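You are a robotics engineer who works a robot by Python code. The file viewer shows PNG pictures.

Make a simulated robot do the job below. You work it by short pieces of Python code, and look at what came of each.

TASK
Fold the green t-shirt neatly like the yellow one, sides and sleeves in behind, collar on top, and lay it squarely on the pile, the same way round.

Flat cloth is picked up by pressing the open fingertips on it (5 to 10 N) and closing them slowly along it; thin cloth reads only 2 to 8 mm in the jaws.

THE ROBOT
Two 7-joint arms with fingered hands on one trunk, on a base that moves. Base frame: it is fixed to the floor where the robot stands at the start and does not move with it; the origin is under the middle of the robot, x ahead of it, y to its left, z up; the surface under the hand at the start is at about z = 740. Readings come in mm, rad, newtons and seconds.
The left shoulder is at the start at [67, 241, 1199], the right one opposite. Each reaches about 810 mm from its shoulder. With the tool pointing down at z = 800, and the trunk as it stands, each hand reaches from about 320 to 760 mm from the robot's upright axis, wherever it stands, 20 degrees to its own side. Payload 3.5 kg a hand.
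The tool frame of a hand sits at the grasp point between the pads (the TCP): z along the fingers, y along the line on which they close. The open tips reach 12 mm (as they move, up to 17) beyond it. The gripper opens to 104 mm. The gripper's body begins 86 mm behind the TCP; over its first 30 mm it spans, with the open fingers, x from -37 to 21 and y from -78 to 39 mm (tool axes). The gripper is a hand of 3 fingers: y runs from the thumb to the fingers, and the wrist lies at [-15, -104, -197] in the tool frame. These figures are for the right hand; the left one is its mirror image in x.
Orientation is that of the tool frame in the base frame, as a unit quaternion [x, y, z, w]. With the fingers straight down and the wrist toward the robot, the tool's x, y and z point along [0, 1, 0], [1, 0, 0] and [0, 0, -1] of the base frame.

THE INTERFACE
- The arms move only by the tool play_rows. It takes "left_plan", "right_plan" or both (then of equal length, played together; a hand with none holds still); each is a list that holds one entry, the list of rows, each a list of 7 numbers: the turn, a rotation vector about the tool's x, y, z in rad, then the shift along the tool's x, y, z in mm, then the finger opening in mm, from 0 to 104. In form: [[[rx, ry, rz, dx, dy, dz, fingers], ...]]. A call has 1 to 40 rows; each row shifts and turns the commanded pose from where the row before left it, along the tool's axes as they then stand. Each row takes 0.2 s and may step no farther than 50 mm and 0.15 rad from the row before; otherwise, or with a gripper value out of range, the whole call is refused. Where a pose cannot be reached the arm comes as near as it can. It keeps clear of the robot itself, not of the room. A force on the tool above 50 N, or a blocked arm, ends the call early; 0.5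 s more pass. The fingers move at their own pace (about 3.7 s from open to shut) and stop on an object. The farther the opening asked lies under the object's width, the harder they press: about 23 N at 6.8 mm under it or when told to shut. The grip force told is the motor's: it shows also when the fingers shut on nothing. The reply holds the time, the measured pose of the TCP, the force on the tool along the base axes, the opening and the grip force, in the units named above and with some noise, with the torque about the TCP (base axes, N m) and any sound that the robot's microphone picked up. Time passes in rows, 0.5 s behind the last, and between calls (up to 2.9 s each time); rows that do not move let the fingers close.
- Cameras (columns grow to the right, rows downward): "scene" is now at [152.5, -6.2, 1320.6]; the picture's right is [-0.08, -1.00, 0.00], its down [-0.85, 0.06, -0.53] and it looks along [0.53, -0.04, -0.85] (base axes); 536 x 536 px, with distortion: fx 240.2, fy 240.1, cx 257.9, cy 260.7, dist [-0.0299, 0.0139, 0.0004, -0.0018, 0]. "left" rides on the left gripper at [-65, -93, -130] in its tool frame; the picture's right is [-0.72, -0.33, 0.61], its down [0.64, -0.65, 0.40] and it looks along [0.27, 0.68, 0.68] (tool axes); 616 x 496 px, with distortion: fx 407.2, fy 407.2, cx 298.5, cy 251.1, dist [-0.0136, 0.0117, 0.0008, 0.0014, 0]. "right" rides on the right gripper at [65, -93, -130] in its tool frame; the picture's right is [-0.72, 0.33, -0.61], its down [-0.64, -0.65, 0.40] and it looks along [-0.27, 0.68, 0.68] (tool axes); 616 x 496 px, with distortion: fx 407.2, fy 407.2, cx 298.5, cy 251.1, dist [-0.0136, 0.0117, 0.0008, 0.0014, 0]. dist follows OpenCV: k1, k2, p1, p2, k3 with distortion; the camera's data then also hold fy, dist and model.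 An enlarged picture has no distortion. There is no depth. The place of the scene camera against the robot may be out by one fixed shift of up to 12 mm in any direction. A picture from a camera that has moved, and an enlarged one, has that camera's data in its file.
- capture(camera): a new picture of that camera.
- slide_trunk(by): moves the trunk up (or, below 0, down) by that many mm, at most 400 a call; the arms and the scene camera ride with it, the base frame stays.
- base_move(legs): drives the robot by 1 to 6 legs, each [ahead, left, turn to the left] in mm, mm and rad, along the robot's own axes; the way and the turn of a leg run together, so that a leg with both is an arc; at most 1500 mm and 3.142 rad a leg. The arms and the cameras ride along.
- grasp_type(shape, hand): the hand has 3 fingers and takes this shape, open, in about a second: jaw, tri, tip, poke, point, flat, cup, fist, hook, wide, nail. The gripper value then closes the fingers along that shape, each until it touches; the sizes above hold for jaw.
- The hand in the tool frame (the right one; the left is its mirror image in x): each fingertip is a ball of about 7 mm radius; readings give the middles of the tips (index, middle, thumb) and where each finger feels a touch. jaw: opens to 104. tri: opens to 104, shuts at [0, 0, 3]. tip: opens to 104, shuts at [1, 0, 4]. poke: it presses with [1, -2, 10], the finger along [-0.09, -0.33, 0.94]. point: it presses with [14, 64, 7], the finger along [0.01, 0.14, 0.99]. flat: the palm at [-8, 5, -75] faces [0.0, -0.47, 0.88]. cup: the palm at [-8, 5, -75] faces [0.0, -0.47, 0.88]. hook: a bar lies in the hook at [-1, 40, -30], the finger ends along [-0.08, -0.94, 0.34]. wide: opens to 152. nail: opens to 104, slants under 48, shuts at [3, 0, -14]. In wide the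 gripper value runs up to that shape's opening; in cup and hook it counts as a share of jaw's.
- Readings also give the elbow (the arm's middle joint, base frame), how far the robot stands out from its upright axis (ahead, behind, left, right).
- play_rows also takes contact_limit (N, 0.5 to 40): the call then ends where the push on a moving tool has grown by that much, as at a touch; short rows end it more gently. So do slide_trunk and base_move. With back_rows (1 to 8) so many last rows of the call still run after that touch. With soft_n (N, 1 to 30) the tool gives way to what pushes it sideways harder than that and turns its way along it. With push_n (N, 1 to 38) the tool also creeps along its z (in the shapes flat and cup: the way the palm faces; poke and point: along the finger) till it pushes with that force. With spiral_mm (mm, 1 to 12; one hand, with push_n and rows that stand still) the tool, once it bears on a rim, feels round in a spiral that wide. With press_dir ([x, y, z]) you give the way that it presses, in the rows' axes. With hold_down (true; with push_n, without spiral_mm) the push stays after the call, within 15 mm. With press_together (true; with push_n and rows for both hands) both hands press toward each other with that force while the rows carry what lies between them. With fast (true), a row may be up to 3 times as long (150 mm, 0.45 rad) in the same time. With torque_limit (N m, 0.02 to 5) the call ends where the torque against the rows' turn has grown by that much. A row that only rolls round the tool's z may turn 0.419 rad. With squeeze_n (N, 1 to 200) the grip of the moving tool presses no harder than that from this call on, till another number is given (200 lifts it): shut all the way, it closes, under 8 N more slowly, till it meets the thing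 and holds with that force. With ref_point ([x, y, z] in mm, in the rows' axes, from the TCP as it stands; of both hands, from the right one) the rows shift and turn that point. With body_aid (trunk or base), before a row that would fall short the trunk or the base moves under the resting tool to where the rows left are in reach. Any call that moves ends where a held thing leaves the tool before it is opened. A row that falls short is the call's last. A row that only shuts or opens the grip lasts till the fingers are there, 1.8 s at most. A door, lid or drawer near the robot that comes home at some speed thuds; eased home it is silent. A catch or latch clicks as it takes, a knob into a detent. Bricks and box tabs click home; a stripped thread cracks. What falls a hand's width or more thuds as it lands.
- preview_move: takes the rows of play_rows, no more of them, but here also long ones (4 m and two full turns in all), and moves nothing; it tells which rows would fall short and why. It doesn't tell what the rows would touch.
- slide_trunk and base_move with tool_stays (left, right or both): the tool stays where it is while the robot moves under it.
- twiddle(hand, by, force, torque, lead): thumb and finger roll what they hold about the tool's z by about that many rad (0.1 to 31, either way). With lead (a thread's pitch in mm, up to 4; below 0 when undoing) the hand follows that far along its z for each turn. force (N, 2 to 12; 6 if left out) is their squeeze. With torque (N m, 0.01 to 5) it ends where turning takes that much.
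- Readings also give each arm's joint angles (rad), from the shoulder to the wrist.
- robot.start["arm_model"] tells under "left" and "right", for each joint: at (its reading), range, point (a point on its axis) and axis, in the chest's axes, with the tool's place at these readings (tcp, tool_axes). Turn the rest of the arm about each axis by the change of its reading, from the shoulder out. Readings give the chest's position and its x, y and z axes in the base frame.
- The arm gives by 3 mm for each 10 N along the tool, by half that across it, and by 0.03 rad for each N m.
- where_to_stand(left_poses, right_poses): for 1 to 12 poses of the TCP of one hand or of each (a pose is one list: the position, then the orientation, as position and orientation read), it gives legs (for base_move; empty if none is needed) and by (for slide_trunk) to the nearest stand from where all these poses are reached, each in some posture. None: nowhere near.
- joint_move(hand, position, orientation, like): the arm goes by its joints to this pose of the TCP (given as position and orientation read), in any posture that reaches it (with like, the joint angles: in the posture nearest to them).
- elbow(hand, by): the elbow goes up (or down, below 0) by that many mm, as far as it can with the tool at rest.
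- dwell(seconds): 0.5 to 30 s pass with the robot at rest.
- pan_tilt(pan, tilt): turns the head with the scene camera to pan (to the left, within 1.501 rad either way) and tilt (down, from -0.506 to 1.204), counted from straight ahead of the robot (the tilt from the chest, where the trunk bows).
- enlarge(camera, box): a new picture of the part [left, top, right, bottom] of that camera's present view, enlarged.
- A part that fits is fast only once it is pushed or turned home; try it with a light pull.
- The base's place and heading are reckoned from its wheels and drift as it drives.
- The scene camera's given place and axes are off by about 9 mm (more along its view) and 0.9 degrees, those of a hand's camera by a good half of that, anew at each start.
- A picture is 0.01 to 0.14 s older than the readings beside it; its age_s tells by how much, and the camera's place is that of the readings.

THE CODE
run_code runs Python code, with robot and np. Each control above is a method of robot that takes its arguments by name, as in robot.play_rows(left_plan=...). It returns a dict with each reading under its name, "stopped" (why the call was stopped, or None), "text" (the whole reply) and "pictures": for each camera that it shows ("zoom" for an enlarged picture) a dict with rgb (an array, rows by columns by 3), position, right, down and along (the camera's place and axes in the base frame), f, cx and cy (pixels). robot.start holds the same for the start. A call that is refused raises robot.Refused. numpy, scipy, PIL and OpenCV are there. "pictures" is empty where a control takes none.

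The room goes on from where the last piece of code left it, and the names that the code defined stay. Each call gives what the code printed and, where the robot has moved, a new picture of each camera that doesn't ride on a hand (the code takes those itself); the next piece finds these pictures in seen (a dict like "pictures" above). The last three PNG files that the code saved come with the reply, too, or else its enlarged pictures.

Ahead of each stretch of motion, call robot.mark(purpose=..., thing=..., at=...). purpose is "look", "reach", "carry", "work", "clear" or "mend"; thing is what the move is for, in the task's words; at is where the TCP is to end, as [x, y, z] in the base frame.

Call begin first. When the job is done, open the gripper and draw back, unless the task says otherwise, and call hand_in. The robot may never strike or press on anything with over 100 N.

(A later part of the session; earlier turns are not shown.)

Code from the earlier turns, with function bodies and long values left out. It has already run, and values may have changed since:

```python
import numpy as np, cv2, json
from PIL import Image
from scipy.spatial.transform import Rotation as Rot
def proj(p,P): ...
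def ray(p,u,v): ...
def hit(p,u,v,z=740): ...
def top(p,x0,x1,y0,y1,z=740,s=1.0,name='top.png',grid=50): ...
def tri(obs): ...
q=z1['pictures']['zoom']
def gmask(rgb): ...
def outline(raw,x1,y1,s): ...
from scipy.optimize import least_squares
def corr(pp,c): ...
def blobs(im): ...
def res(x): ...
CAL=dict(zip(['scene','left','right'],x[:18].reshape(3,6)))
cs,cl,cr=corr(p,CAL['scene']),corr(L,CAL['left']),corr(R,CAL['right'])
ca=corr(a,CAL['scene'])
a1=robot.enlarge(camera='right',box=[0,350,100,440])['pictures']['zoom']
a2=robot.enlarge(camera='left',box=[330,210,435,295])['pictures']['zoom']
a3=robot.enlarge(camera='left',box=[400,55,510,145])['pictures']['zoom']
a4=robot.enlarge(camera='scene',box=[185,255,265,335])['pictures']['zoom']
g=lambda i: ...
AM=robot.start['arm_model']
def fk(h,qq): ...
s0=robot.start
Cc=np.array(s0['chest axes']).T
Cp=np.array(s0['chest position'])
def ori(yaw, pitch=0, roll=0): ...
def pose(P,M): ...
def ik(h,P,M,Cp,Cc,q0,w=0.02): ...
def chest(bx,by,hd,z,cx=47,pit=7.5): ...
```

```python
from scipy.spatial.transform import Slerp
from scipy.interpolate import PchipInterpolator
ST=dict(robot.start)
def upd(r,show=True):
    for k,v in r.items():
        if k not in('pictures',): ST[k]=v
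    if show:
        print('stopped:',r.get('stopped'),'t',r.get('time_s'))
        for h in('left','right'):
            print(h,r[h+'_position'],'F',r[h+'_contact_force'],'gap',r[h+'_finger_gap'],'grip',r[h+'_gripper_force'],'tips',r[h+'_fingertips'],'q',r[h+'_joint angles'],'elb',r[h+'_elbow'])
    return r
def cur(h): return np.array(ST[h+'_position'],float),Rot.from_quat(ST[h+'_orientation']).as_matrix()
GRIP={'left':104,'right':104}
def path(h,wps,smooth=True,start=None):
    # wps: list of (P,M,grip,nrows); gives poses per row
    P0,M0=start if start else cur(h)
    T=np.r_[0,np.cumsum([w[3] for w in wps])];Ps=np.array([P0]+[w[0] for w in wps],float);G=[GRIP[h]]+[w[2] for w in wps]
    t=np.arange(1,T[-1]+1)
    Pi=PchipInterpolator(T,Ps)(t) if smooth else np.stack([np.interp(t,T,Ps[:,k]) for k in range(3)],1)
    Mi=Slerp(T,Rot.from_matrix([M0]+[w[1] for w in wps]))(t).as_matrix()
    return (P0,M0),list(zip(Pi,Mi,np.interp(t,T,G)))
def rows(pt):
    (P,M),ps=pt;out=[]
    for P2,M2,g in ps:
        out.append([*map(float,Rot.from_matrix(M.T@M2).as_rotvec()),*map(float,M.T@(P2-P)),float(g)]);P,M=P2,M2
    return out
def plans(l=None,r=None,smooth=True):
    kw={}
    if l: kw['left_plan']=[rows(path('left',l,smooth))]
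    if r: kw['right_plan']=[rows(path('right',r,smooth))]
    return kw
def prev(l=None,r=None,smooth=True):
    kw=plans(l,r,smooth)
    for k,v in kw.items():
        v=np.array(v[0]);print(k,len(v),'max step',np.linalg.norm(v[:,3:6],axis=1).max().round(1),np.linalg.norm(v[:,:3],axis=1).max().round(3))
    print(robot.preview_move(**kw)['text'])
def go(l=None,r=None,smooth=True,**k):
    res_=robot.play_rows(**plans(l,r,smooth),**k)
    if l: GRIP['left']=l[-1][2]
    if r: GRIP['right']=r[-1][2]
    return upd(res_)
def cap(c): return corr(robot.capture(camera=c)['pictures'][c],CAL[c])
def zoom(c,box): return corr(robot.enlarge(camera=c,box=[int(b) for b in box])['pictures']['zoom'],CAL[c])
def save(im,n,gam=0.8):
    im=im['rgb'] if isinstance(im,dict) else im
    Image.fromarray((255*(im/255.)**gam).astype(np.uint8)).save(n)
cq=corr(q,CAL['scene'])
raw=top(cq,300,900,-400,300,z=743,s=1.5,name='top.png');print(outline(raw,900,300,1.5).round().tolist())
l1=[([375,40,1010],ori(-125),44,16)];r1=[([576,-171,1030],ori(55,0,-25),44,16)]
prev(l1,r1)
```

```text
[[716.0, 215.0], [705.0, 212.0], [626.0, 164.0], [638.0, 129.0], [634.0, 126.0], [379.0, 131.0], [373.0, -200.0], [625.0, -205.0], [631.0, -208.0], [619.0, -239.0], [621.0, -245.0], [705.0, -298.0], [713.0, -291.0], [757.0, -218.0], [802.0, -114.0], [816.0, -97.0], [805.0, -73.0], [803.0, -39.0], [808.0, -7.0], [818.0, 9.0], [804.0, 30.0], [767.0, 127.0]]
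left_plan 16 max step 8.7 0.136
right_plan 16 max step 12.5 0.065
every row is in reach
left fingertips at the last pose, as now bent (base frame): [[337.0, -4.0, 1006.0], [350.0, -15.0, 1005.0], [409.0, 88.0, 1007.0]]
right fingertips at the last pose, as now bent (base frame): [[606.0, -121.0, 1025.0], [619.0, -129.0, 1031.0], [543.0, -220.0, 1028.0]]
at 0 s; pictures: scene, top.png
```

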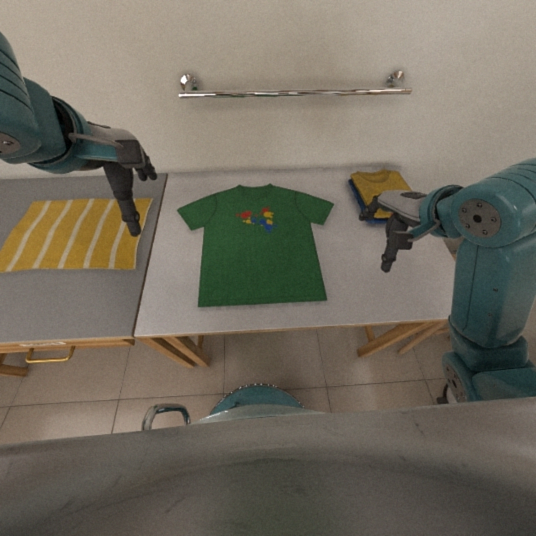

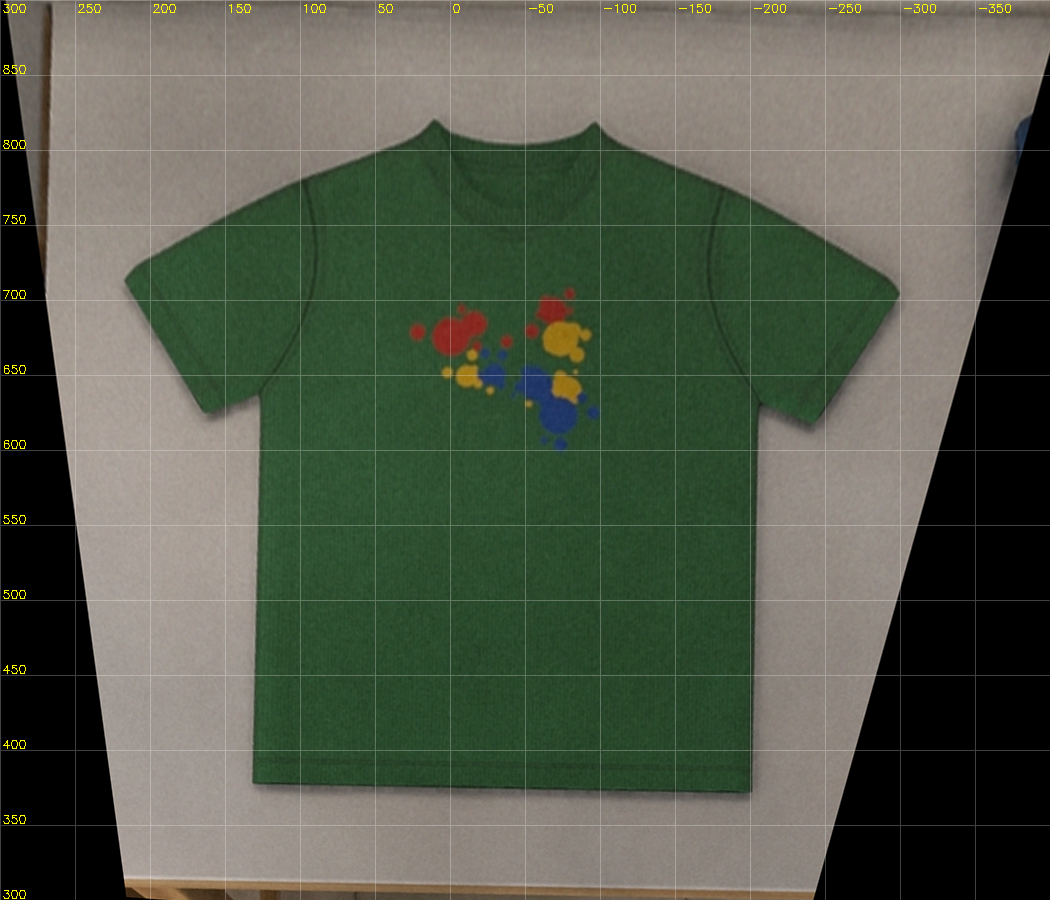

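```python
robot.mark(purpose='reach',thing='green t-shirt, left fold line at shoulder and hem',at=[768,47,750])
go(l1,r1)
r=upd(robot.slide_trunk(by=-150));print(r['text'])
save(cap('left'),'l.png');save(cap('right'),'r.png')
```

```text
stopped: None t 3.7
left [374.7, 39.3, 1009.3] F [0.1, -0.3, 0.4] gap 43.0 grip 0.0 tips [[-5.2, 26.8, 2.6], [10.8, 30.8, 3.3], [0.3, -25.5, 1.5]] q [1.445, 0.511, -1.227, 1.826, 1.916, -1.426, -0.902] elb [336.0, 365.0, 1139.0]
right [576.2, -171.2, 1030.6] F [-0.6, 0.5, 0.2] gap 41.7 grip 0.0 tips [[5.2, 25.7, 4.2], [-10.4, 30.7, 3.7], [0.3, -25.4, 2.7]] q [1.009, 0.473, -0.532, 1.862, 0.747, -1.564, -0.365] elb [294.0, -365.0, 1044.0]
stopped: None t 6.1
left [375.1, 39.9, 860.4] F [-0.1, -0.4, 0.1] gap 44.2 grip 0.0 tips [[-6.0, 29.1, 4.4], [11.5, 28.5, 4.1], [0.5, -30.2, 3.6]] q [1.34, 0.447, -0.937, 2.054, 1.742, -1.623, -0.667] elb [374.0, 350.0, 922.0]
right [575.5, -171.3, 881.6] F [-1.3, 0.9, 0.1] gap 44.1 grip 0.0 tips [[5.1, 29.3, 4.7], [-10.7, 29.1, 3.9], [-0.7, -29.9, 3.3]] q [1.122, 0.585, -0.559, 2.101, 0.801, -1.618, -0.206] elb [330.0, -394.0, 891.0]
time_s: 6.1
left_position: [375.1, 39.9, 860.4]
left_orientation: [0.954, -0.301, 0.0, -0.002]
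left_contact_force: [-0.1, -0.4, 0.1]
left_ft_torque: [0.08, -0.01, -0.03]
left_finger_gap: 44.2
left_gripper_force: 0.0
left_shape: jaw
left_fingertips: [[-6.0, 29.1, 4.4], [11.5, 28.5, 4.1], [0.5, -30.2, 3.6]]
left_joint angles: [1.34, 0.447, -0.937, 2.054, 1.742, -1.623, -0.667]
left_elbow: [374.0, 350.0, 922.0]
right_position: [575.5, -171.3, 881.6]
right_orientation: [0.293, 0.931, -0.063, 0.208]
right_contact_force: [-1.3, 0.9, 0.1]
right_ft_torque: [-0.12, -0.14, -0.1]
right_finger_gap: 44.1
right_gripper_force: 0.0
right_shape: jaw
right_fingertips: [[5.1, 29.3, 4.7], [-10.7, 29.1, 3.9], [-0.7, -29.9, 3.3]]
right_joint angles: [1.122, 0.585, -0.559, 2.101, 0.801, -1.618, -0.206]
right_elbow: [330.0, -394.0, 891.0]
trunk travel left (down, up): [-146.0, 608.0]
robot x, y, heading: [-3.8, -0.6, -0.001]
stands out: [620.0, 240.0, 420.0, 470.0]
chest position: [101.3, 0.0, 1052.3]
chest axes: [[0.9594, 0.0, -0.2821], [0.0, 1.0, 0.0], [0.2821, 0.0, 0.9594]]
head pan, tilt: [-0.077, 1.011]
at 6 s; pictures: scene, l.png, r.png
```

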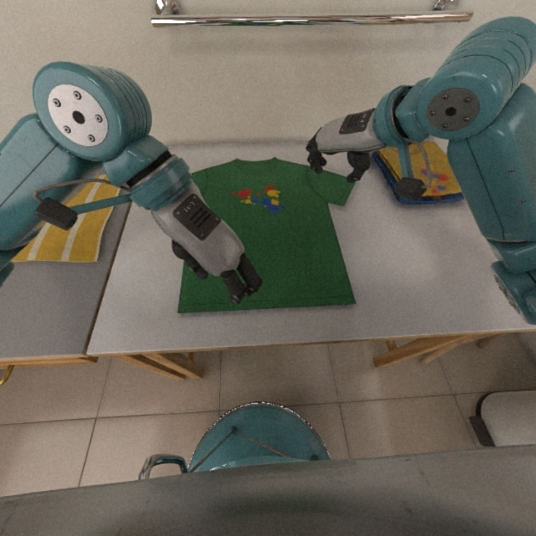

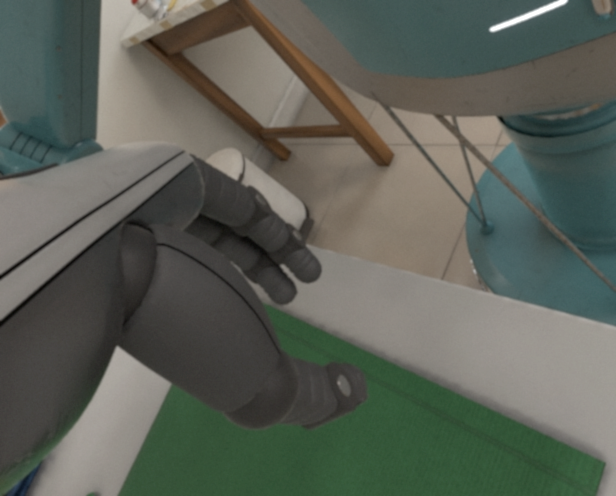

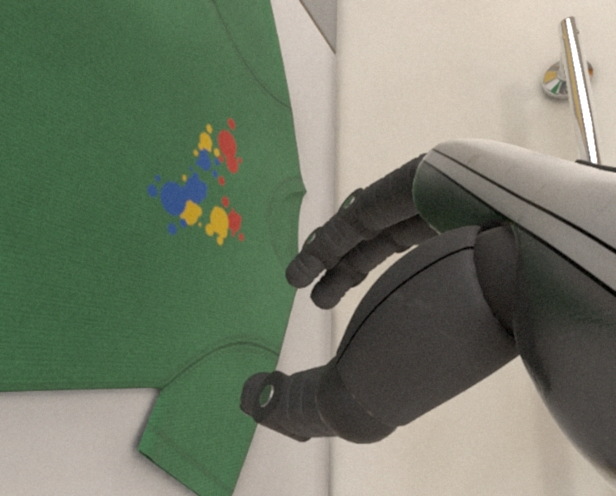

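```python
s1=cap('scene');print(s1['position'])
l1c=cap('left');r1c=cap('right')
for nm,uv,zz in [('bin corner',(481,398),300),('bin corner',(481,398),200),('bin corner',(481,398),400),('pedal',(470,418),20),('pedal',(480,445),20),('base',(258,402),100),('base',(258,402),200),('base',(328,455),150),('base',(190,460),150)]: print(nm,zz,hit(s1,*uv,z=zz).round())
print('handle',tri([(cs,165,407),(s1,163,458)]),tri([(cs,145,425),(s1,142,474)]))
print('bin pedal',tri([(s1,470,418),(l1c,305,243)]))
print('strut foot',tri([(s1,315,458),(l1c,486,229)]))
pz=zoom('scene',[365,125,475,235]);save(pz,'pile.png')
for zz in (760,): top(pz,560,900,-640,-320,z=zz+10,s=2.5,name='top.png')
print(tri([(ca,472/1.5,101/1.5),(s1,422,139)]))
```

```text
[ 224.96268265   -1.61774515 1169.09258435]
bin corner 300 [ 185. -721.  300.]
bin corner 200 [ 180. -804.  200.]
bin corner 400 [ 189. -638.  400.]
pedal 20 [ 107. -868.   20.]
pedal 20 [  22. -859.   20.]
base 100 [232.  -9. 100.]
base 200 [231.  -8. 200.]
base 150 [  58. -233.  150.]
base 150 [ 81. 229. 150.]
handle (array([165.6, 162.7, 734. ]), [array([13.3, -2. ]), array([-20. ,   4.5])]) (array([135. , 226.2, 651.1]), [array([14.6, -2.8]), array([-21.2,   5.8])])
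bin pedal (array([  98.7, -919. ,  -49.4]), [array([-0.1,  0.5]), array([-0.5,  0.2])])
strut foot (array([  68.3, -169.1,  243.3]), [array([-0.3,  0.6]), array([-0.8,  0.4])])
(array([ 783.1, -472.1,  810.4]), [array([5.3, 6.4]), array([-1. , -1.2])])
at 6 s; pictures: pile.png, top.png
```

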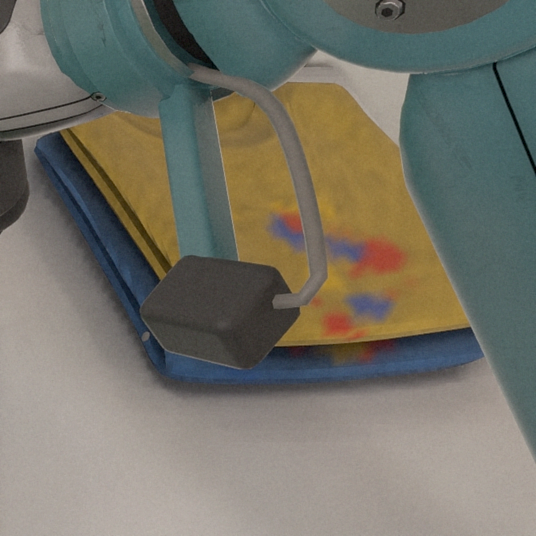

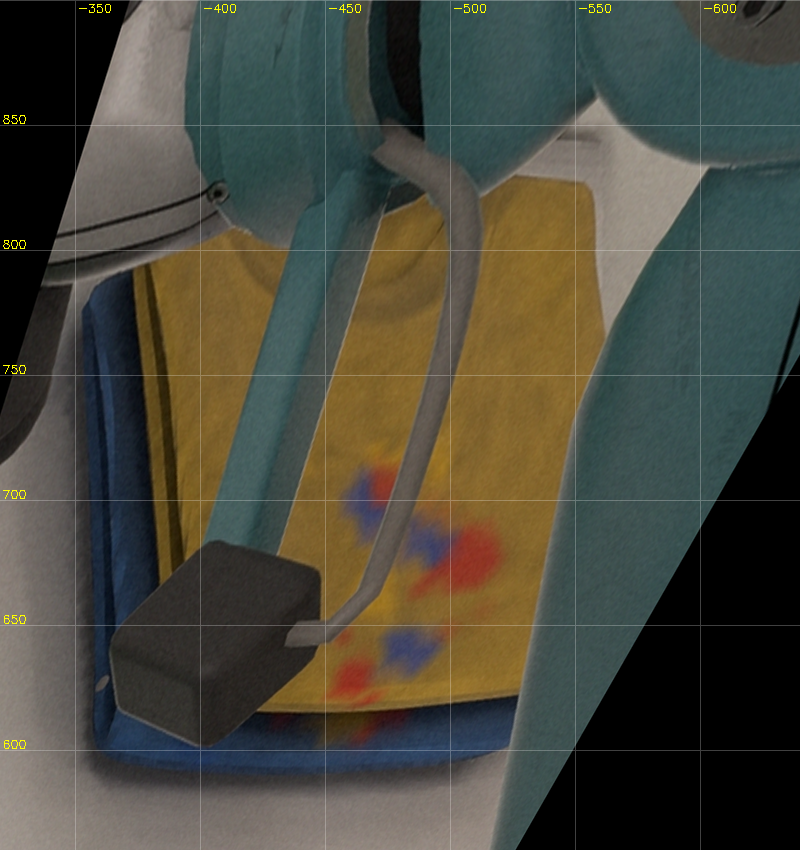

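```python
for uv in [(440,115),(520,112),(600,100),(380,98),(320,50)]:
    d=ray(l1c,*uv);o=l1c['position'];print(uv,[(o+d*(xx-o[0])/d[0]).round().tolist() for xx in (200,150,100)])
for st in [(95,-165,35,1052,105,16.4),(80,-150,30,1052,105,16.4)]:
    cp,cc=chest(*st);print(st)
    qq=np.array(ST['right_joint angles'])
    for P,M in [([768,47,750],ori(89,0,-10)),([768,-125,920],ori(89,0,-22)),([768,47,755],ori(89,-25,-10)),([768,-130,750],ori(89,0,-10)),([768,50,920],ori(89,0,-22)),([768,-130,755],ori(89,25,-10))]:
        qq,e1,e2,pts,mg=ik('right',P,M,cp,cc,qq);print(' R',qq.round(2),round(e1),round(e2),round(mg,2),pts[3].round(),pts[5].round())
    qq=np.array(ST['left_joint angles'])
    for y,z,pi in((55,750,0),(-120,920,0),(55,755,25),(-125,750,0),(55,920,0),(-125,755,-25)):
        qq,e1,e2,pts,mg=ik('left',[397,y,z],ori(-91,pi),cp,cc,qq);print(' L',qq.round(2),round(e1),round(e2),round(mg,2),pts[3].round(),pts[5].round())
```

```text
(440, 115) [[200.0, -4.0, 763.0], [150.0, -49.0, 700.0], [100.0, -93.0, 637.0]]
(520, 112) [[200.0, 51.0, 761.0], [150.0, 22.0, 697.0], [100.0, -7.0, 633.0]]
(600, 100) [[200.0, 94.0, 767.0], [150.0, 77.0, 704.0], [100.0, 60.0, 642.0]]
(380, 98) [[200.0, -44.0, 788.0], [150.0, -99.0, 732.0], [100.0, -154.0, 676.0]]
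(320, 50) [[200.0, -64.0, 844.0], [150.0, -124.0, 803.0], [100.0, -185.0, 761.0]]
(95, -165, 35, 1052, 105, 16.4)
 R [ 1.16  0.57 -0.7   1.38  1.07 -1.18 -0.55] 0 0 0.82 [ 596. -287.  893.] [747. -57. 947.]
 R [ 1.28  1.24 -0.66  1.91  1.44 -1.24 -0.49] 0 0 0.6 [ 584. -457. 1002.] [ 706. -228. 1109.]
 R [ 1.67  0.44 -1.45  1.04  1.34 -1.27 -0.43] 0 0 0.74 [ 623. -214.  996.] [748.  36. 978.]
 R [ 1.11  1.21 -0.95  1.69  1.57 -0.88 -0.69] 0 0 0.82 [ 578. -456.  972.] [ 747. -234.  947.]
 R [ 1.79  0.78 -1.26  1.6   1.29 -1.13 -0.24] 0 0 0.88 [ 637. -315. 1038.] [ 706.  -53. 1109.]
 R [ 0.52  1.21 -0.42  1.63  2.15 -0.65 -1.31] 0 0 0.71 [ 537. -488.  938.] [ 746. -308.  889.]
 L [ 1.43  0.48 -1.42  1.95  1.67 -1.2  -0.84] 0 0 0.56 [204. 344. 934.] [414. 159. 947.]
 L [ 1.93 -0.02 -1.39  1.92  1.87 -1.09 -0.27] 0 0 0.38 [ 325.  246. 1074.] [ 414.  -16. 1117.]
 L [ 1.09  0.53 -1.09  1.78  1.94 -1.28 -1.24] 0 0 0.72 [153. 328. 866.] [415. 233. 890.]
 L [ 1.4  -0.01 -1.55  1.88  1.37 -1.12 -0.38] 0 0 0.39 [299. 232. 915.] [414. -21. 947.]
 L [ 1.8   0.45 -1.26  1.98  2.03 -1.34 -0.66] 0 0 0.53 [ 229.  354. 1038.] [ 414.  159. 1117.]
 L [ 1.59 -0.31 -1.65  1.73  1.36 -1.41 -0.15] 0 0 0.09 [347. 158. 972.] [ 412. -114.  978.]
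(80, -150, 30, 1052, 105, 16.4)
 R [ 1.27  0.46 -0.79  1.21  1.13 -1.15 -0.65] 0 0 0.86 [ 576. -276.  908.] [747. -57. 947.]
 R [ 1.47  1.11 -0.86  1.79  1.46 -1.22 -0.57] 0 0 0.73 [ 567. -448. 1006.] [ 706. -228. 1109.]
 R [ 1.67  0.26 -1.42  0.81  1.35 -1.27 -0.58] 0 0 0.66 [ 588. -193.  996.] [748.  36. 978.]
 R [ 1.19  1.05 -0.96  1.55  1.55 -0.97 -0.78] 0 0 0.96 [ 558. -440.  954.] [ 747. -234.  947.]
 R [ 1.76  0.64 -1.21  1.46  1.3  -1.14 -0.36] 0 0 0.87 [ 610. -305. 1032.] [ 706.  -53. 1109.]
 R [ 0.76  1.05 -0.53  1.49  2.03 -0.79 -1.28] 0 0 0.83 [ 518. -469.  913.] [ 746. -308.  889.]
 L [ 1.41  0.54 -1.4   2.    1.63 -1.18 -0.77] 0 0 0.51 [217. 358. 932.] [414. 159. 947.]
 L [ 1.92  0.01 -1.38  1.93  1.82 -1.09 -0.21] 0 0 0.42 [ 340.  250. 1071.] [ 414.  -16. 1117.]
 L [ 1.03  0.59 -1.03  1.84  1.91 -1.25 -1.19] 0 0 0.67 [159. 343. 862.] [415. 233. 890.]
 L [ 1.4   0.03 -1.53  1.89  1.34 -1.11 -0.32] 0 0 0.43 [313. 238. 915.] [414. -21. 947.]
 L [ 1.79  0.51 -1.25  2.03  2.   -1.32 -0.59] 0 0 0.49 [ 244.  366. 1037.] [ 414.  159. 1117.]
 L [ 1.61 -0.28 -1.64  1.72  1.36 -1.39 -0.11] 0 0 0.12 [359. 161. 977.] [ 412. -114.  978.]
at 6 s; pictures: none, as the robot has not moved
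```

```python
r=upd(robot.base_move(legs=[[39.5,-161.4,0.524]]));print(r['robot x, y, heading'],r['chest position'])
s2=cap('scene');l2=cap('left');r2=cap('right')
save(l2,'l.png');save(r2,'r.png')
ims=[]
for c in (s2,l2,r2):
    raw=top(c,300,900,-330,270,z=743,name='t.png');ims.append(np.array(Image.open('t.png')));print(outline(raw,900,270,1).tolist())
Image.fromarray(np.hstack(ims)).save('top.png')
```

```text
stopped: None t 8.1
left [380.9, 81.9, 859.4] F [0.0, -0.4, 0.1] gap 44.2 grip 0.1 tips [[-6.0, 29.1, 4.4], [11.5, 28.5, 4.1], [0.5, -30.2, 3.6]] q [1.339, 0.447, -0.937, 2.054, 1.74, -1.621, -0.667] elb [224.0, 349.0, 922.0]
right [660.3, 1.2, 880.3] F [-1.2, -0.5, 0.9] gap 44.1 grip 0.1 tips [[5.1, 29.3, 4.7], [-10.7, 29.1, 3.9], [-0.7, -29.9, 3.3]] q [1.121, 0.583, -0.56, 2.101, 0.799, -1.618, -0.206] elb [561.0, -315.0, 890.0]
[76.3, -139.2, 0.527] [164.8, -90.5, 1052.2]
[[716.0, 218.0], [709.0, 220.0], [627.0, 170.0], [638.0, 138.0], [633.0, 132.0], [529.0, 131.0], [503.0, 112.0], [461.0, 52.0], [443.0, 53.0], [423.0, 70.0], [401.0, 77.0], [401.0, 87.0], [406.0, 94.0], [418.0, 98.0], [436.0, 129.0], [435.0, 134.0], [378.0, 133.0], [375.0, -196.0], [633.0, -200.0], [635.0, -205.0], [623.0, -232.0], [626.0, -242.0], [709.0, -292.0], [719.0, -284.0], [773.0, -187.0], [804.0, -105.0], [816.0, -91.0], [803.0, -49.0], [803.0, -21.0], [816.0, 21.0], [803.0, 38.0], [763.0, 138.0]]
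[[790.0, -131.0], [800.0, -99.0], [814.0, -85.0], [804.0, -67.0], [700.0, -11.0], [689.0, -18.0], [678.0, -14.0], [661.0, -18.0], [680.0, -28.0], [677.0, -35.0], [660.0, -28.0], [643.0, -29.0], [636.0, -16.0], [641.0, -14.0], [640.0, 0.0], [647.0, 7.0], [648.0, 18.0], [422.0, 140.0], [378.0, 138.0], [375.0, -187.0], [411.0, -185.0], [409.0, -139.0], [398.0, -91.0], [400.0, -36.0], [405.0, -31.0], [418.0, -35.0], [427.0, -69.0], [432.0, -73.0], [429.0, -37.0], [435.0, -33.0], [445.0, -35.0], [454.0, -46.0], [461.0, -79.0], [468.0, -87.0], [466.0, -2.0], [444.0, 31.0], [419.0, 51.0], [417.0, 61.0], [426.0, 75.0], [471.0, 66.0], [497.0, 44.0], [522.0, 33.0], [596.0, -66.0], [605.0, -58.0], [606.0, -50.0], [629.0, -49.0], [628.0, -41.0], [635.0, -40.0], [637.0, -31.0], [659.0, -42.0], [653.0, -58.0], [655.0, -73.0], [661.0, -68.0], [663.0, -55.0], [674.0, -50.0], [673.0, -41.0], [677.0, -38.0], [706.0, -53.0], [711.0, -74.0], [689.0, -74.0], [681.0, -87.0], [657.0, -77.0], [638.0, -84.0], [627.0, -79.0], [631.0, -90.0], [624.0, -92.0], [619.0, -86.0], [622.0, -78.0], [611.0, -70.0], [599.0, -69.0], [675.0, -178.0], [746.0, -137.0]]
[[808.0, -45.0], [809.0, -17.0], [823.0, 17.0], [804.0, 46.0], [760.0, 150.0], [726.0, 210.0], [715.0, 221.0], [704.0, 219.0], [626.0, 172.0], [638.0, 136.0], [636.0, 131.0], [517.0, 131.0], [509.0, 98.0], [634.0, -44.0], [638.0, -42.0], [637.0, -34.0], [658.0, -43.0], [659.0, -53.0], [652.0, -64.0], [663.0, -73.0], [666.0, -59.0], [676.0, -55.0], [679.0, -43.0], [685.0, -44.0], [688.0, -51.0], [705.0, -54.0], [706.0, -69.0], [712.0, -74.0]]
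at 8 s; pictures: scene, r.png, t.png, top.png
```

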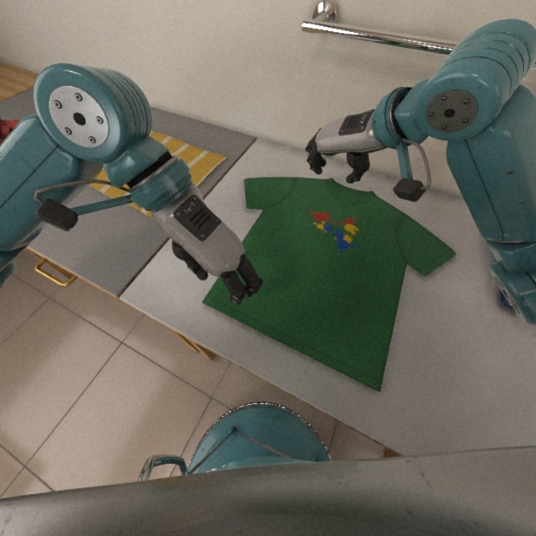

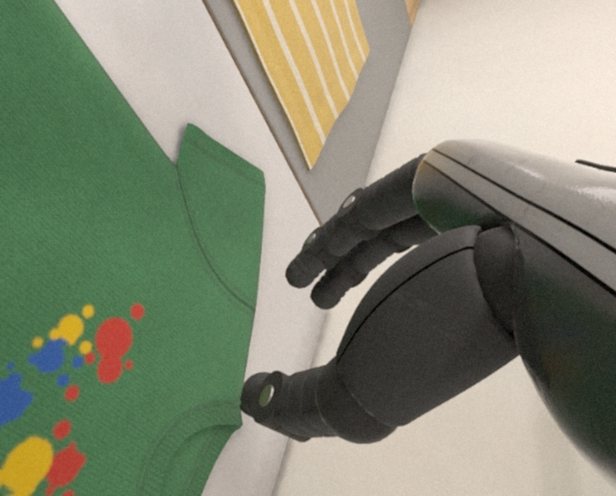

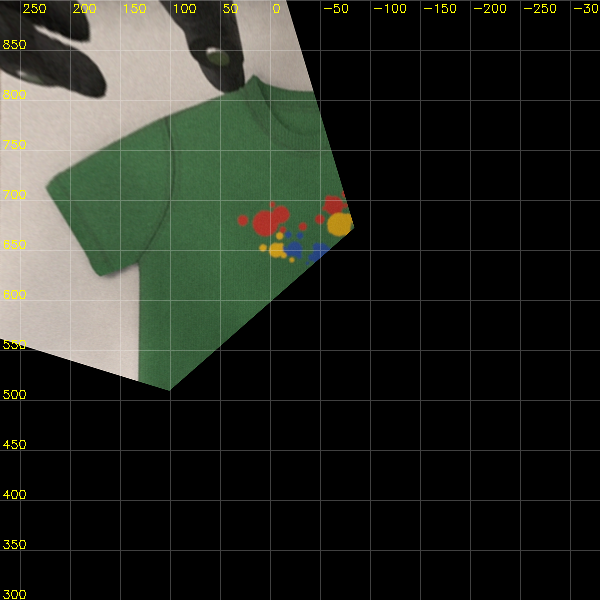

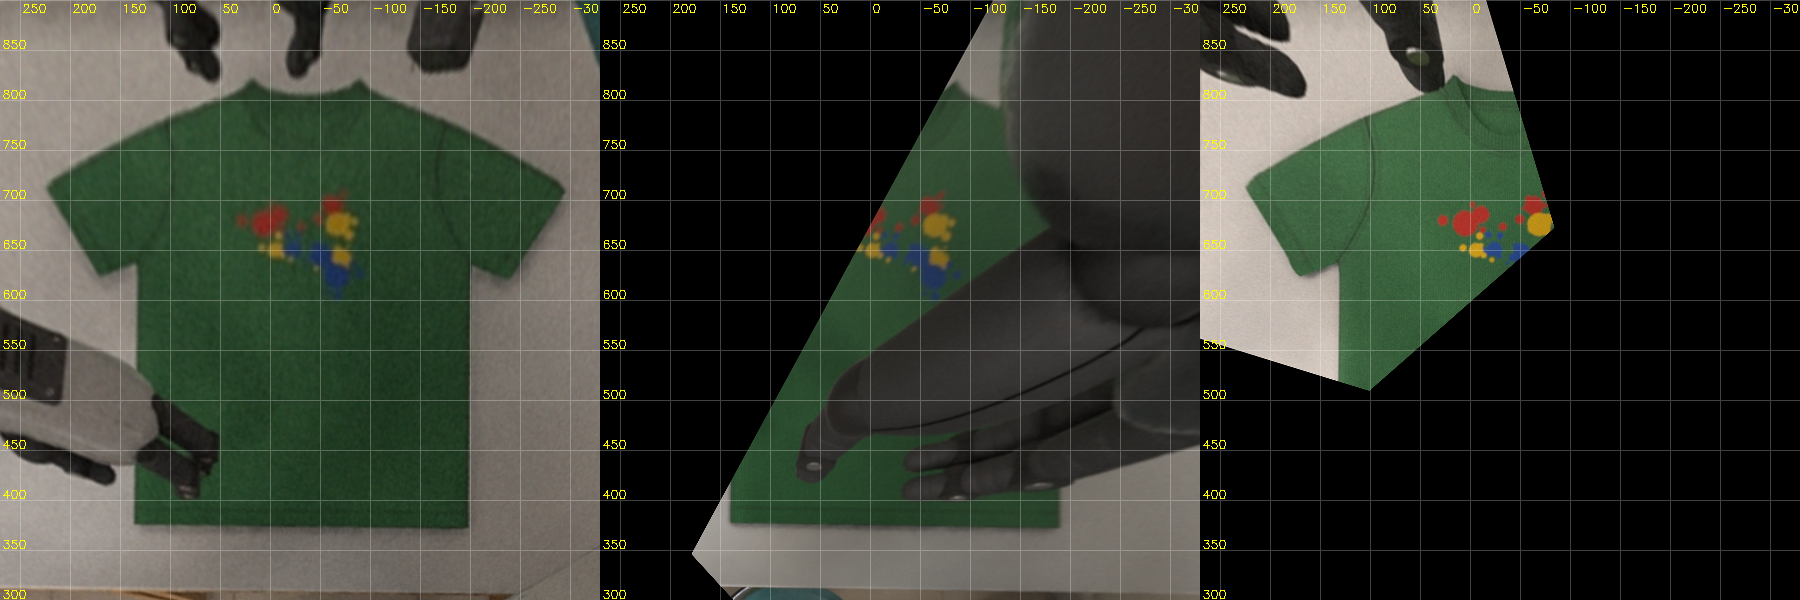

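```python
robot.mark(purpose='reach',thing='green t-shirt, left fold line at shoulder and hem',at=[768,54,752])
lw=[([395,63,795],ori(-91),44,6),([397,60.5,762],ori(-91),44,4)]
rw=[([755,48,805],ori(88,0,-14),44,6),([768,54,762],ori(89,0,-6),44,4)]
prev(lw,rw);go(lw,rw)
def still(g,n): return [[[0,0,0,0,0,0,g]]*n]
r=upd(robot.play_rows(left_plan=still(44,8),right_plan=still(44,8),push_n=7));print(r['text'])
save(cap('left'),'l.png');save(cap('right'),'r.png')
```

```text
left_plan 10 max step 13.2 0.011
right_plan 10 max step 28.5 0.035
every row is in reach
left fingertips at the last pose, as now bent (base frame): [[391.0, 32.0, 758.0], [408.0, 31.0, 758.0], [398.0, 90.0, 759.0]]
right fingertips at the last pose, as now bent (base frame): [[763.0, 83.0, 757.0], [780.0, 83.0, 759.0], [768.0, 24.0, 759.0]]
stopped: None t 10.5
left [397.0, 60.3, 761.6] F [0.0, -0.1, 0.6] gap 44.2 grip 0.1 tips [[-6.0, 29.1, 4.4], [11.5, 28.5, 4.1], [0.5, -30.2, 3.6]] q [1.161, 0.433, -1.075, 1.986, 1.487, -1.468, -0.761] elb [204.0, 330.0, 875.0]
right [767.1, 53.8, 762.5] F [0.1, 0.6, 0.5] gap 44.1 grip 0.0 tips [[5.1, 29.3, 4.7], [-10.7, 29.1, 3.9], [-0.7, -29.9, 3.3]] q [1.243, 0.361, -0.562, 1.119, 1.038, -1.306, -0.737] elb [564.0, -243.0, 901.0]
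stopped: None t 12.3
left [397.3, 59.9, 753.3] F [-0.7, 0.7, 8.5] gap 42.6 grip 0.1 tips [[-6.2, 28.2, 4.3], [11.5, 28.5, 4.1], [0.5, -30.2, 3.6]] q [1.145, 0.435, -1.082, 1.974, 1.475, -1.454, -0.784] elb [201.0, 329.0, 871.0]
right [768.3, 54.1, 753.2] F [-1.7, -0.2, 6.4] gap 44.2 grip 0.1 tips [[5.1, 29.3, 4.7], [-10.7, 29.1, 3.9], [-0.7, -29.9, 3.3]] q [1.232, 0.354, -0.562, 1.096, 1.038, -1.279, -0.763] elb [563.0, -242.0, 898.0]
time_s: 12.3
left_position: [397.3, 59.9, 753.3]
left_orientation: [1.0, -0.008, 0.003, 0.001]
left_contact_force: [-0.7, 0.7, 8.5]
left_mean force: [0.41, 0.0, 3.62]
left_ft_torque: [-0.01, 0.03, 0.0]
left_finger_gap: 42.6
left_gripper_force: 0.1
left_shape: jaw
left_fingertips: [[-6.2, 28.2, 4.3], [11.5, 28.5, 4.1], [0.5, -30.2, 3.6]]
left_joint angles: [1.145, 0.435, -1.082, 1.974, 1.475, -1.454, -0.784]
left_elbow: [201.0, 329.0, 871.0]
right_position: [768.3, 54.1, 753.2]
right_orientation: [0.01, 0.999, 0.004, 0.053]
right_contact_force: [-1.7, -0.2, 6.4]
right_mean force: [-0.97, -0.28, 3.41]
right_ft_torque: [0.01, -0.08, -0.04]
right_finger_gap: 44.2
right_gripper_force: 0.1
right_shape: jaw
right_fingertips: [[5.1, 29.3, 4.7], [-10.7, 29.1, 3.9], [-0.7, -29.9, 3.3]]
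right_joint angles: [1.232, 0.354, -0.562, 1.096, 1.038, -1.279, -0.763]
right_elbow: [563.0, -242.0, 898.0]
left joints allow a turn about the tool's z of: [2.793, -1.92]
right joints allow a turn about the tool's z of: [2.443, -0.524]
trunk travel left (down, up): [-146.0, 608.0]
robot x, y, heading: [76.5, -139.4, 0.527]
stands out: [740.0, 240.0, 410.0, 400.0]
chest position: [164.1, -91.3, 1052.4]
chest axes: [[0.8285, 0.4842, -0.2813], [-0.5046, 0.8633, -0.0002], [0.2428, 0.1421, 0.9596]]
head pan, tilt: [-0.077, 1.011]
at 12 s; pictures: scene, l.png, r.png
```

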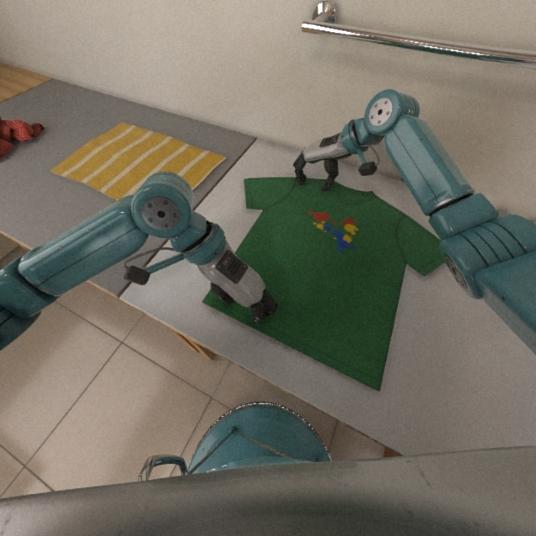

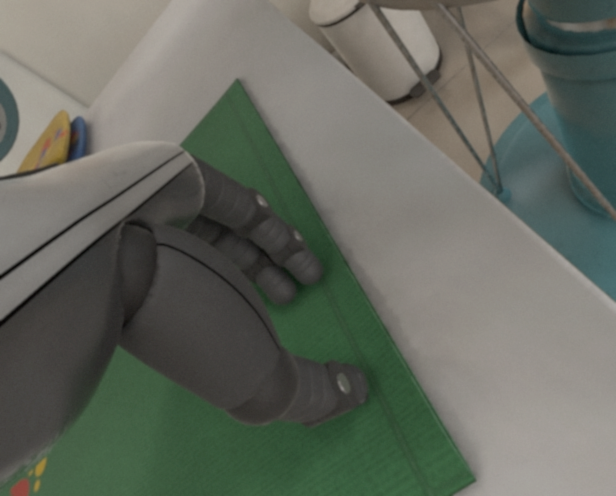

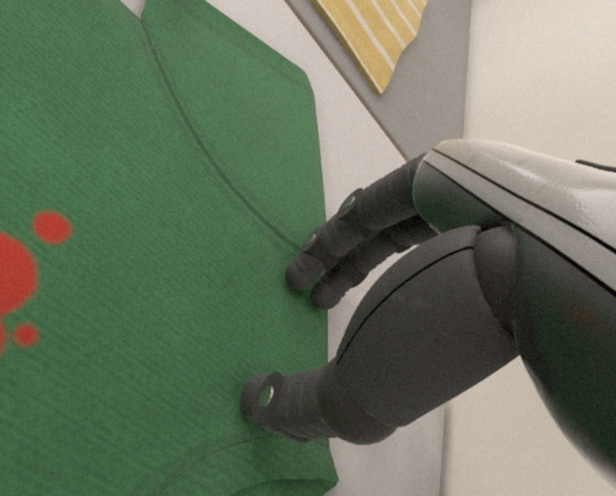

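```python
robot.mark(purpose='work',thing='green t-shirt, pinch the left fold line',at=[768,36,753])
def closing(sg,g0=44,stop=8):
    out=[]
    for g in range(g0-4,-1,-4): out.append([0,0,0,0,2.0*sg if g>=stop else 0,0,g])
    return [out+[[0,0,0,0,0,0,0]]*3]
r=upd(robot.play_rows(left_plan=closing(1),right_plan=closing(-1),push_n=7));GRIP.update(left=0,right=0)
print([l for l in r['text'].split('\n') if 'touch' in l or 'feel' in l])
save(cap('left'),'l.png');save(cap('right'),'r.png')
```

```text
stopped: None t 15.6
left [397.1, 41.9, 751.8] F [0.2, 0.3, 4.4] gap 4.6 grip 22.5 tips [[-11.3, 2.8, 2.4], [9.0, 6.8, 1.8], [1.0, -2.5, -0.1]] q [1.141, 0.393, -1.107, 1.979, 1.438, -1.447, -0.738] elb [209.0, 320.0, 867.0]
right [768.0, 37.4, 753.1] F [-1.1, 0.9, 8.2] gap 5.2 grip 23.3 tips [[6.5, 7.9, 3.9], [-11.0, 9.5, 3.5], [2.4, -6.7, 1.6]] q [1.201, 0.398, -0.546, 1.154, 1.056, -1.297, -0.761] elb [562.0, -257.0, 893.0]
[]
at 16 s; pictures: scene, l.png, r.png
```

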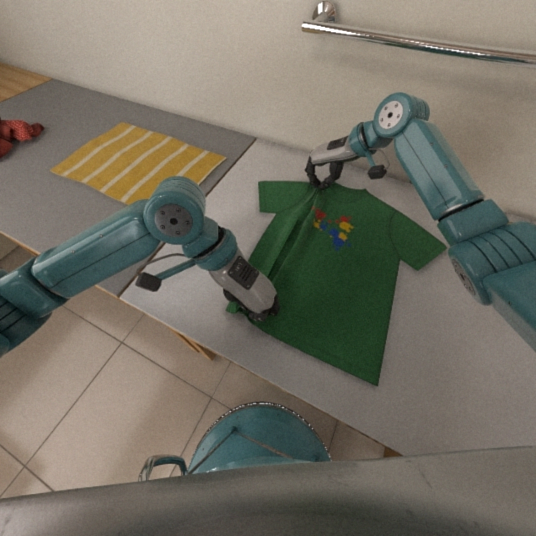

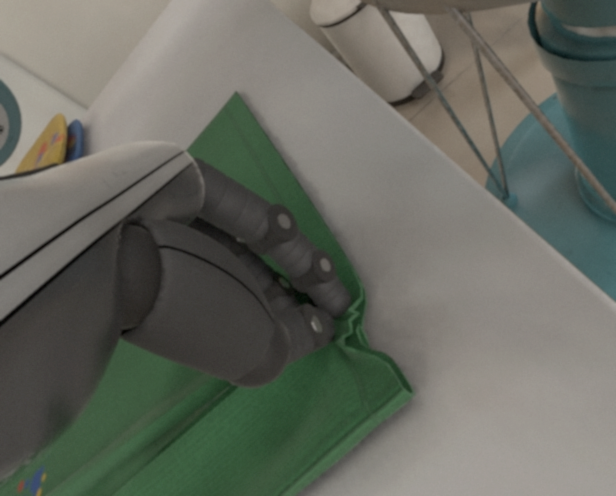

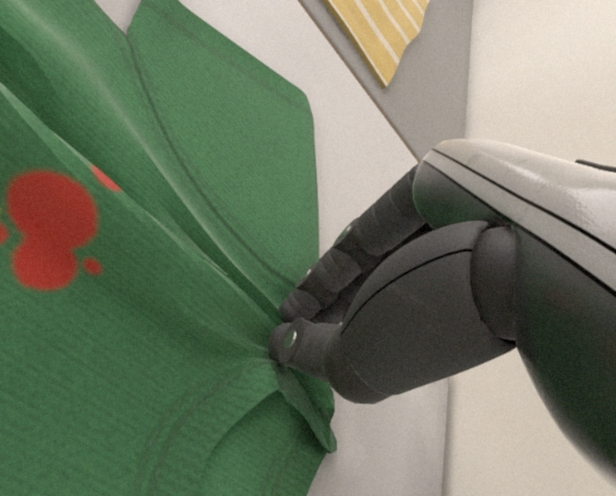

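```python
save(zoom('left',[270,240,430,410]),'l.png',0.6);save(zoom('right',[220,270,400,470]),'r.png',0.6)
s3=zoom('scene',[190,150,460,400]);raw=top(s3,300,900,-330,270,z=743,s=1.5);print(outline(raw,900,270,1.5).round().tolist())
```

```text
[[721.0, -273.0], [773.0, -178.0], [809.0, -83.0], [819.0, -74.0], [811.0, -62.0], [803.0, -35.0], [809.0, 8.0], [786.0, 13.0], [766.0, 27.0], [770.0, 41.0], [765.0, 43.0], [764.0, 49.0], [776.0, 61.0], [777.0, 70.0], [755.0, 133.0], [731.0, 182.0], [723.0, 185.0], [635.0, 145.0], [643.0, 111.0], [640.0, 106.0], [505.0, 117.0], [487.0, 87.0], [470.0, 34.0], [459.0, 19.0], [428.0, -1.0], [413.0, 0.0], [408.0, 15.0], [384.0, 26.0], [381.0, 36.0], [384.0, 49.0], [395.0, 54.0], [402.0, 74.0], [401.0, 97.0], [417.0, 115.0], [417.0, 119.0], [388.0, 119.0], [387.0, 75.0], [379.0, 41.0], [376.0, -9.0], [379.0, -192.0], [634.0, -187.0], [639.0, -191.0], [629.0, -215.0], [629.0, -227.0], [709.0, -273.0]]
at 17 s; pictures: l.png, r.png, top.png
```

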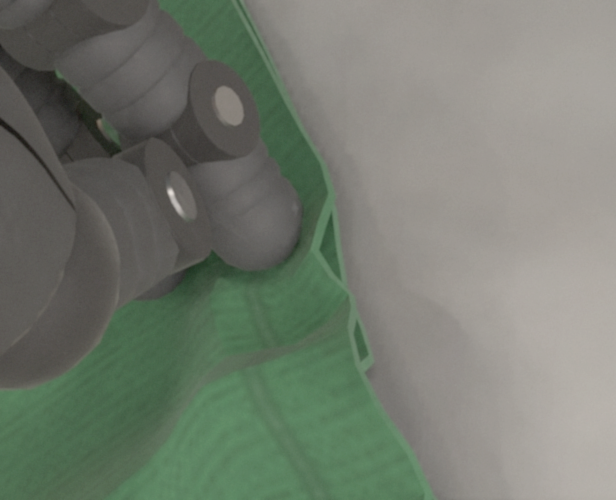

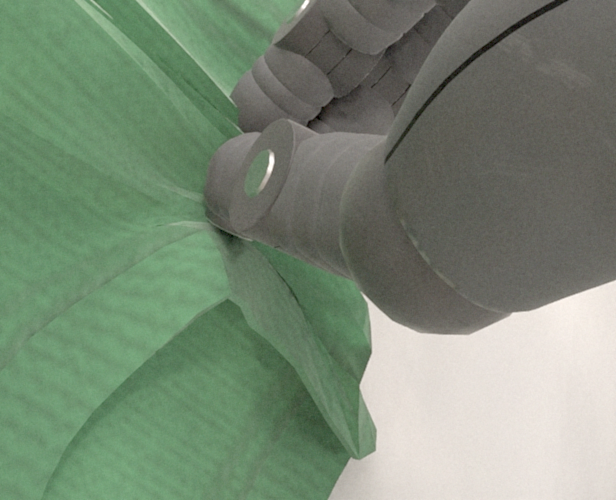

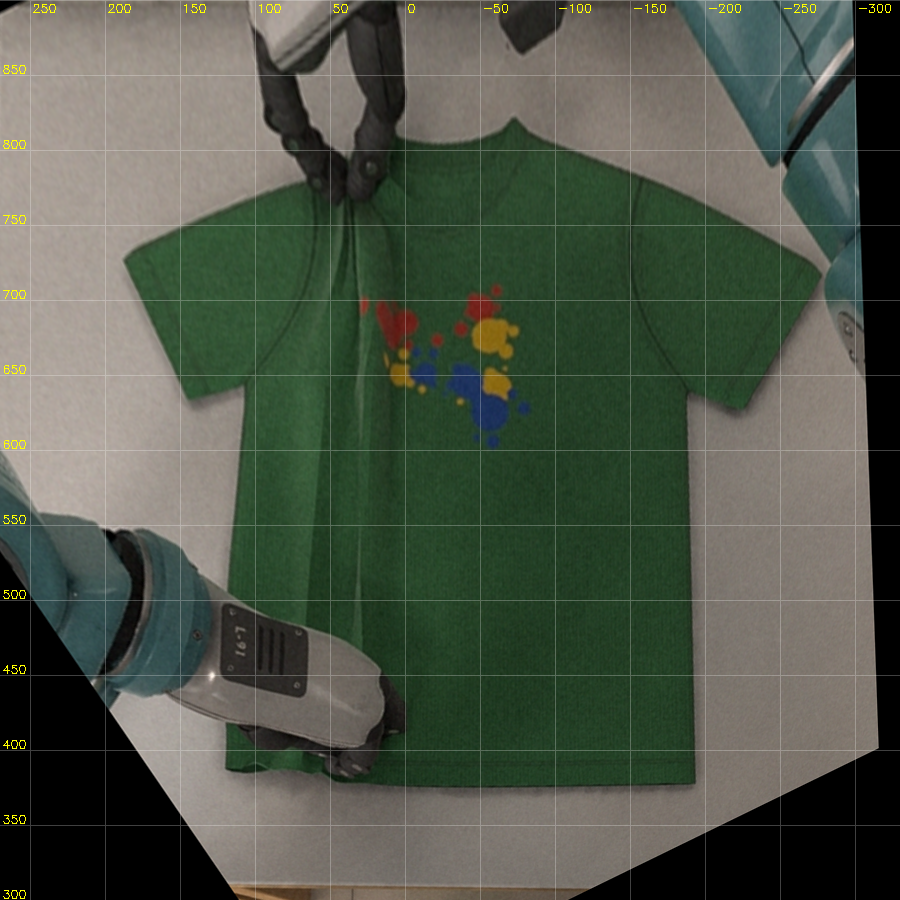

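```python
robot.mark(purpose='work',thing='green t-shirt, lift the left side to tuck it behind',at=[768,-108,918])
lw=[([396,37,772],ori(-91),0,3),([395,-35,850],ori(-91),0,6),([394,-100,918],ori(-91),0,7)]
rw=[([768,32,772],ori(89,0,-7),0,3),([768,-41,850],ori(89,0,-15),0,6),([767,-106,918],ori(89,0,-20),0,7)]
prev(lw,rw);go(lw,rw)
save(cap('left'),'l.png',0.7);save(cap('right'),'r.png',0.7);save(zoom('scene',[190,90,470,400]),'s.png',0.7)
```

```text
left_plan 16 max step 21.0 0.002
right_plan 16 max step 21.2 0.023
every row is in reach
left fingertips at the last pose, as now bent (base frame): [[386.0, -96.0, 916.0], [405.0, -106.0, 913.0], [394.0, -108.0, 919.0]]
right fingertips at the last pose, as now bent (base frame): [[768.0, -97.0, 910.0], [780.0, -98.0, 914.0], [769.0, -113.0, 912.0]]
stopped: stopped in row 2 (left hand): the held thing left the tool; the commanded pose is now the measured one t 17.0
left [396.8, 41.8, 754.9] F [0.0, 0.1, 0.3] gap 0.9 grip 23.1 tips [[-8.4, -2.2, -0.6], [11.2, 6.2, 2.0], [0.1, 8.9, -2.8]] q [1.148, 0.391, -1.103, 1.988, 1.442, -1.454, -0.728] elb [211.0, 320.0, 868.0]
right [768.7, 35.5, 753.3] F [-0.9, 0.8, 2.5] gap 4.8 grip 22.7 tips [[0.6, 9.1, 2.9], [-12.8, 6.8, 3.4], [-0.5, -5.9, 1.0]] q [1.201, 0.403, -0.548, 1.164, 1.051, -1.304, -0.757] elb [562.0, -258.0, 893.0]
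at 17 s; pictures: scene, l.png, r.png, s.png
```

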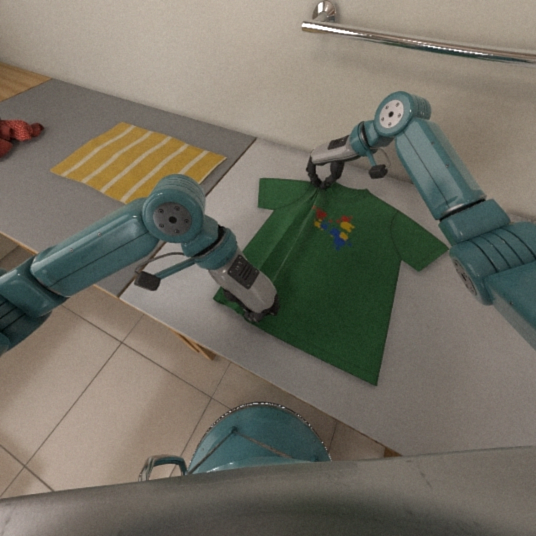

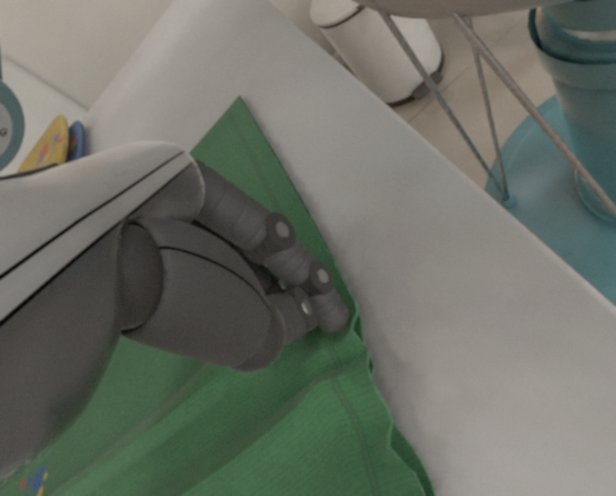

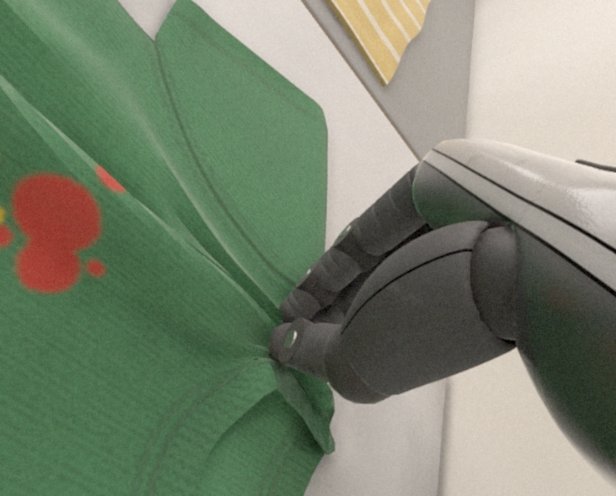

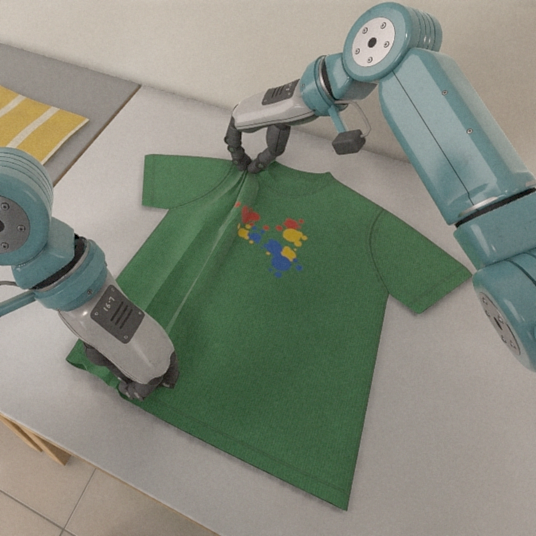

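```python
s3=zoom('scene',[190,150,460,400]);raw=top(s3,300,900,-330,270,z=743,s=1.5);print(outline(raw,900,270,1.5).round().tolist())
lc=cap('left');top(lc,330,520,-220,170,z=743,s=2.5,name='l.png')
print(ST['text'])
```

```text
[[720.0, -277.0], [761.0, -207.0], [806.0, -95.0], [821.0, -76.0], [812.0, -65.0], [804.0, -35.0], [811.0, 7.0], [785.0, 13.0], [769.0, 28.0], [771.0, 39.0], [766.0, 48.0], [780.0, 63.0], [737.0, 181.0], [729.0, 186.0], [639.0, 147.0], [645.0, 109.0], [509.0, 120.0], [489.0, 88.0], [473.0, 36.0], [459.0, 19.0], [430.0, 0.0], [415.0, 0.0], [410.0, 13.0], [389.0, 23.0], [383.0, 35.0], [386.0, 51.0], [397.0, 55.0], [403.0, 73.0], [403.0, 98.0], [419.0, 117.0], [393.0, 121.0], [379.0, 11.0], [379.0, -191.0], [638.0, -189.0], [627.0, -227.0], [708.0, -276.0]]
time_s: 17.0
left_position: [396.8, 41.8, 754.9]
left_orientation: [1.0, -0.007, 0.003, -0.001]
left_contact_force: [0.0, 0.1, 0.3]
left_ft_torque: [0.0, -0.01, -0.02]
left_finger_gap: 0.9
left_gripper_force: 23.1
left_shape: jaw
left_fingertips: [[-8.4, -2.2, -0.6], [11.2, 6.2, 2.0], [0.1, 8.9, -2.8]]
left_joint angles: [1.148, 0.391, -1.103, 1.988, 1.442, -1.454, -0.728]
left_elbow: [211.0, 320.0, 868.0]
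right_position: [768.7, 35.5, 753.3]
right_orientation: [0.008, 0.998, 0.0, 0.056]
right_contact_force: [-0.9, 0.8, 2.5]
right_ft_torque: [-0.02, -0.06, -0.02]
right_finger_gap: 4.8
right_gripper_force: 22.7
right_shape: jaw
right_fingertips: [[0.6, 9.1, 2.9], [-12.8, 6.8, 3.4], [-0.5, -5.9, 1.0]]
right_joint angles: [1.201, 0.403, -0.548, 1.164, 1.051, -1.304, -0.757]
right_elbow: [562.0, -258.0, 893.0]
left joints allow a turn about the tool's z of: [2.793, -1.222]
right joints allow a turn about the tool's z of: [2.618, -0.524]
trunk travel left (down, up): [-146.0, 608.0]
robot x, y, heading: [76.5, -139.4, 0.527]
stands out: [730.0, 240.0, 400.0, 420.0]
chest position: [164.9, -91.0, 1052.1]
chest axes: [[0.8282, 0.484, -0.2824], [-0.5046, 0.8634, -0.0001], [0.2438, 0.1425, 0.9593]]
head pan, tilt: [-0.077, 1.011]
stopped in row 2 (left hand): the held thing left the tool; the commanded pose is now the measured one
at 17 s; pictures: top.png, l.png
```

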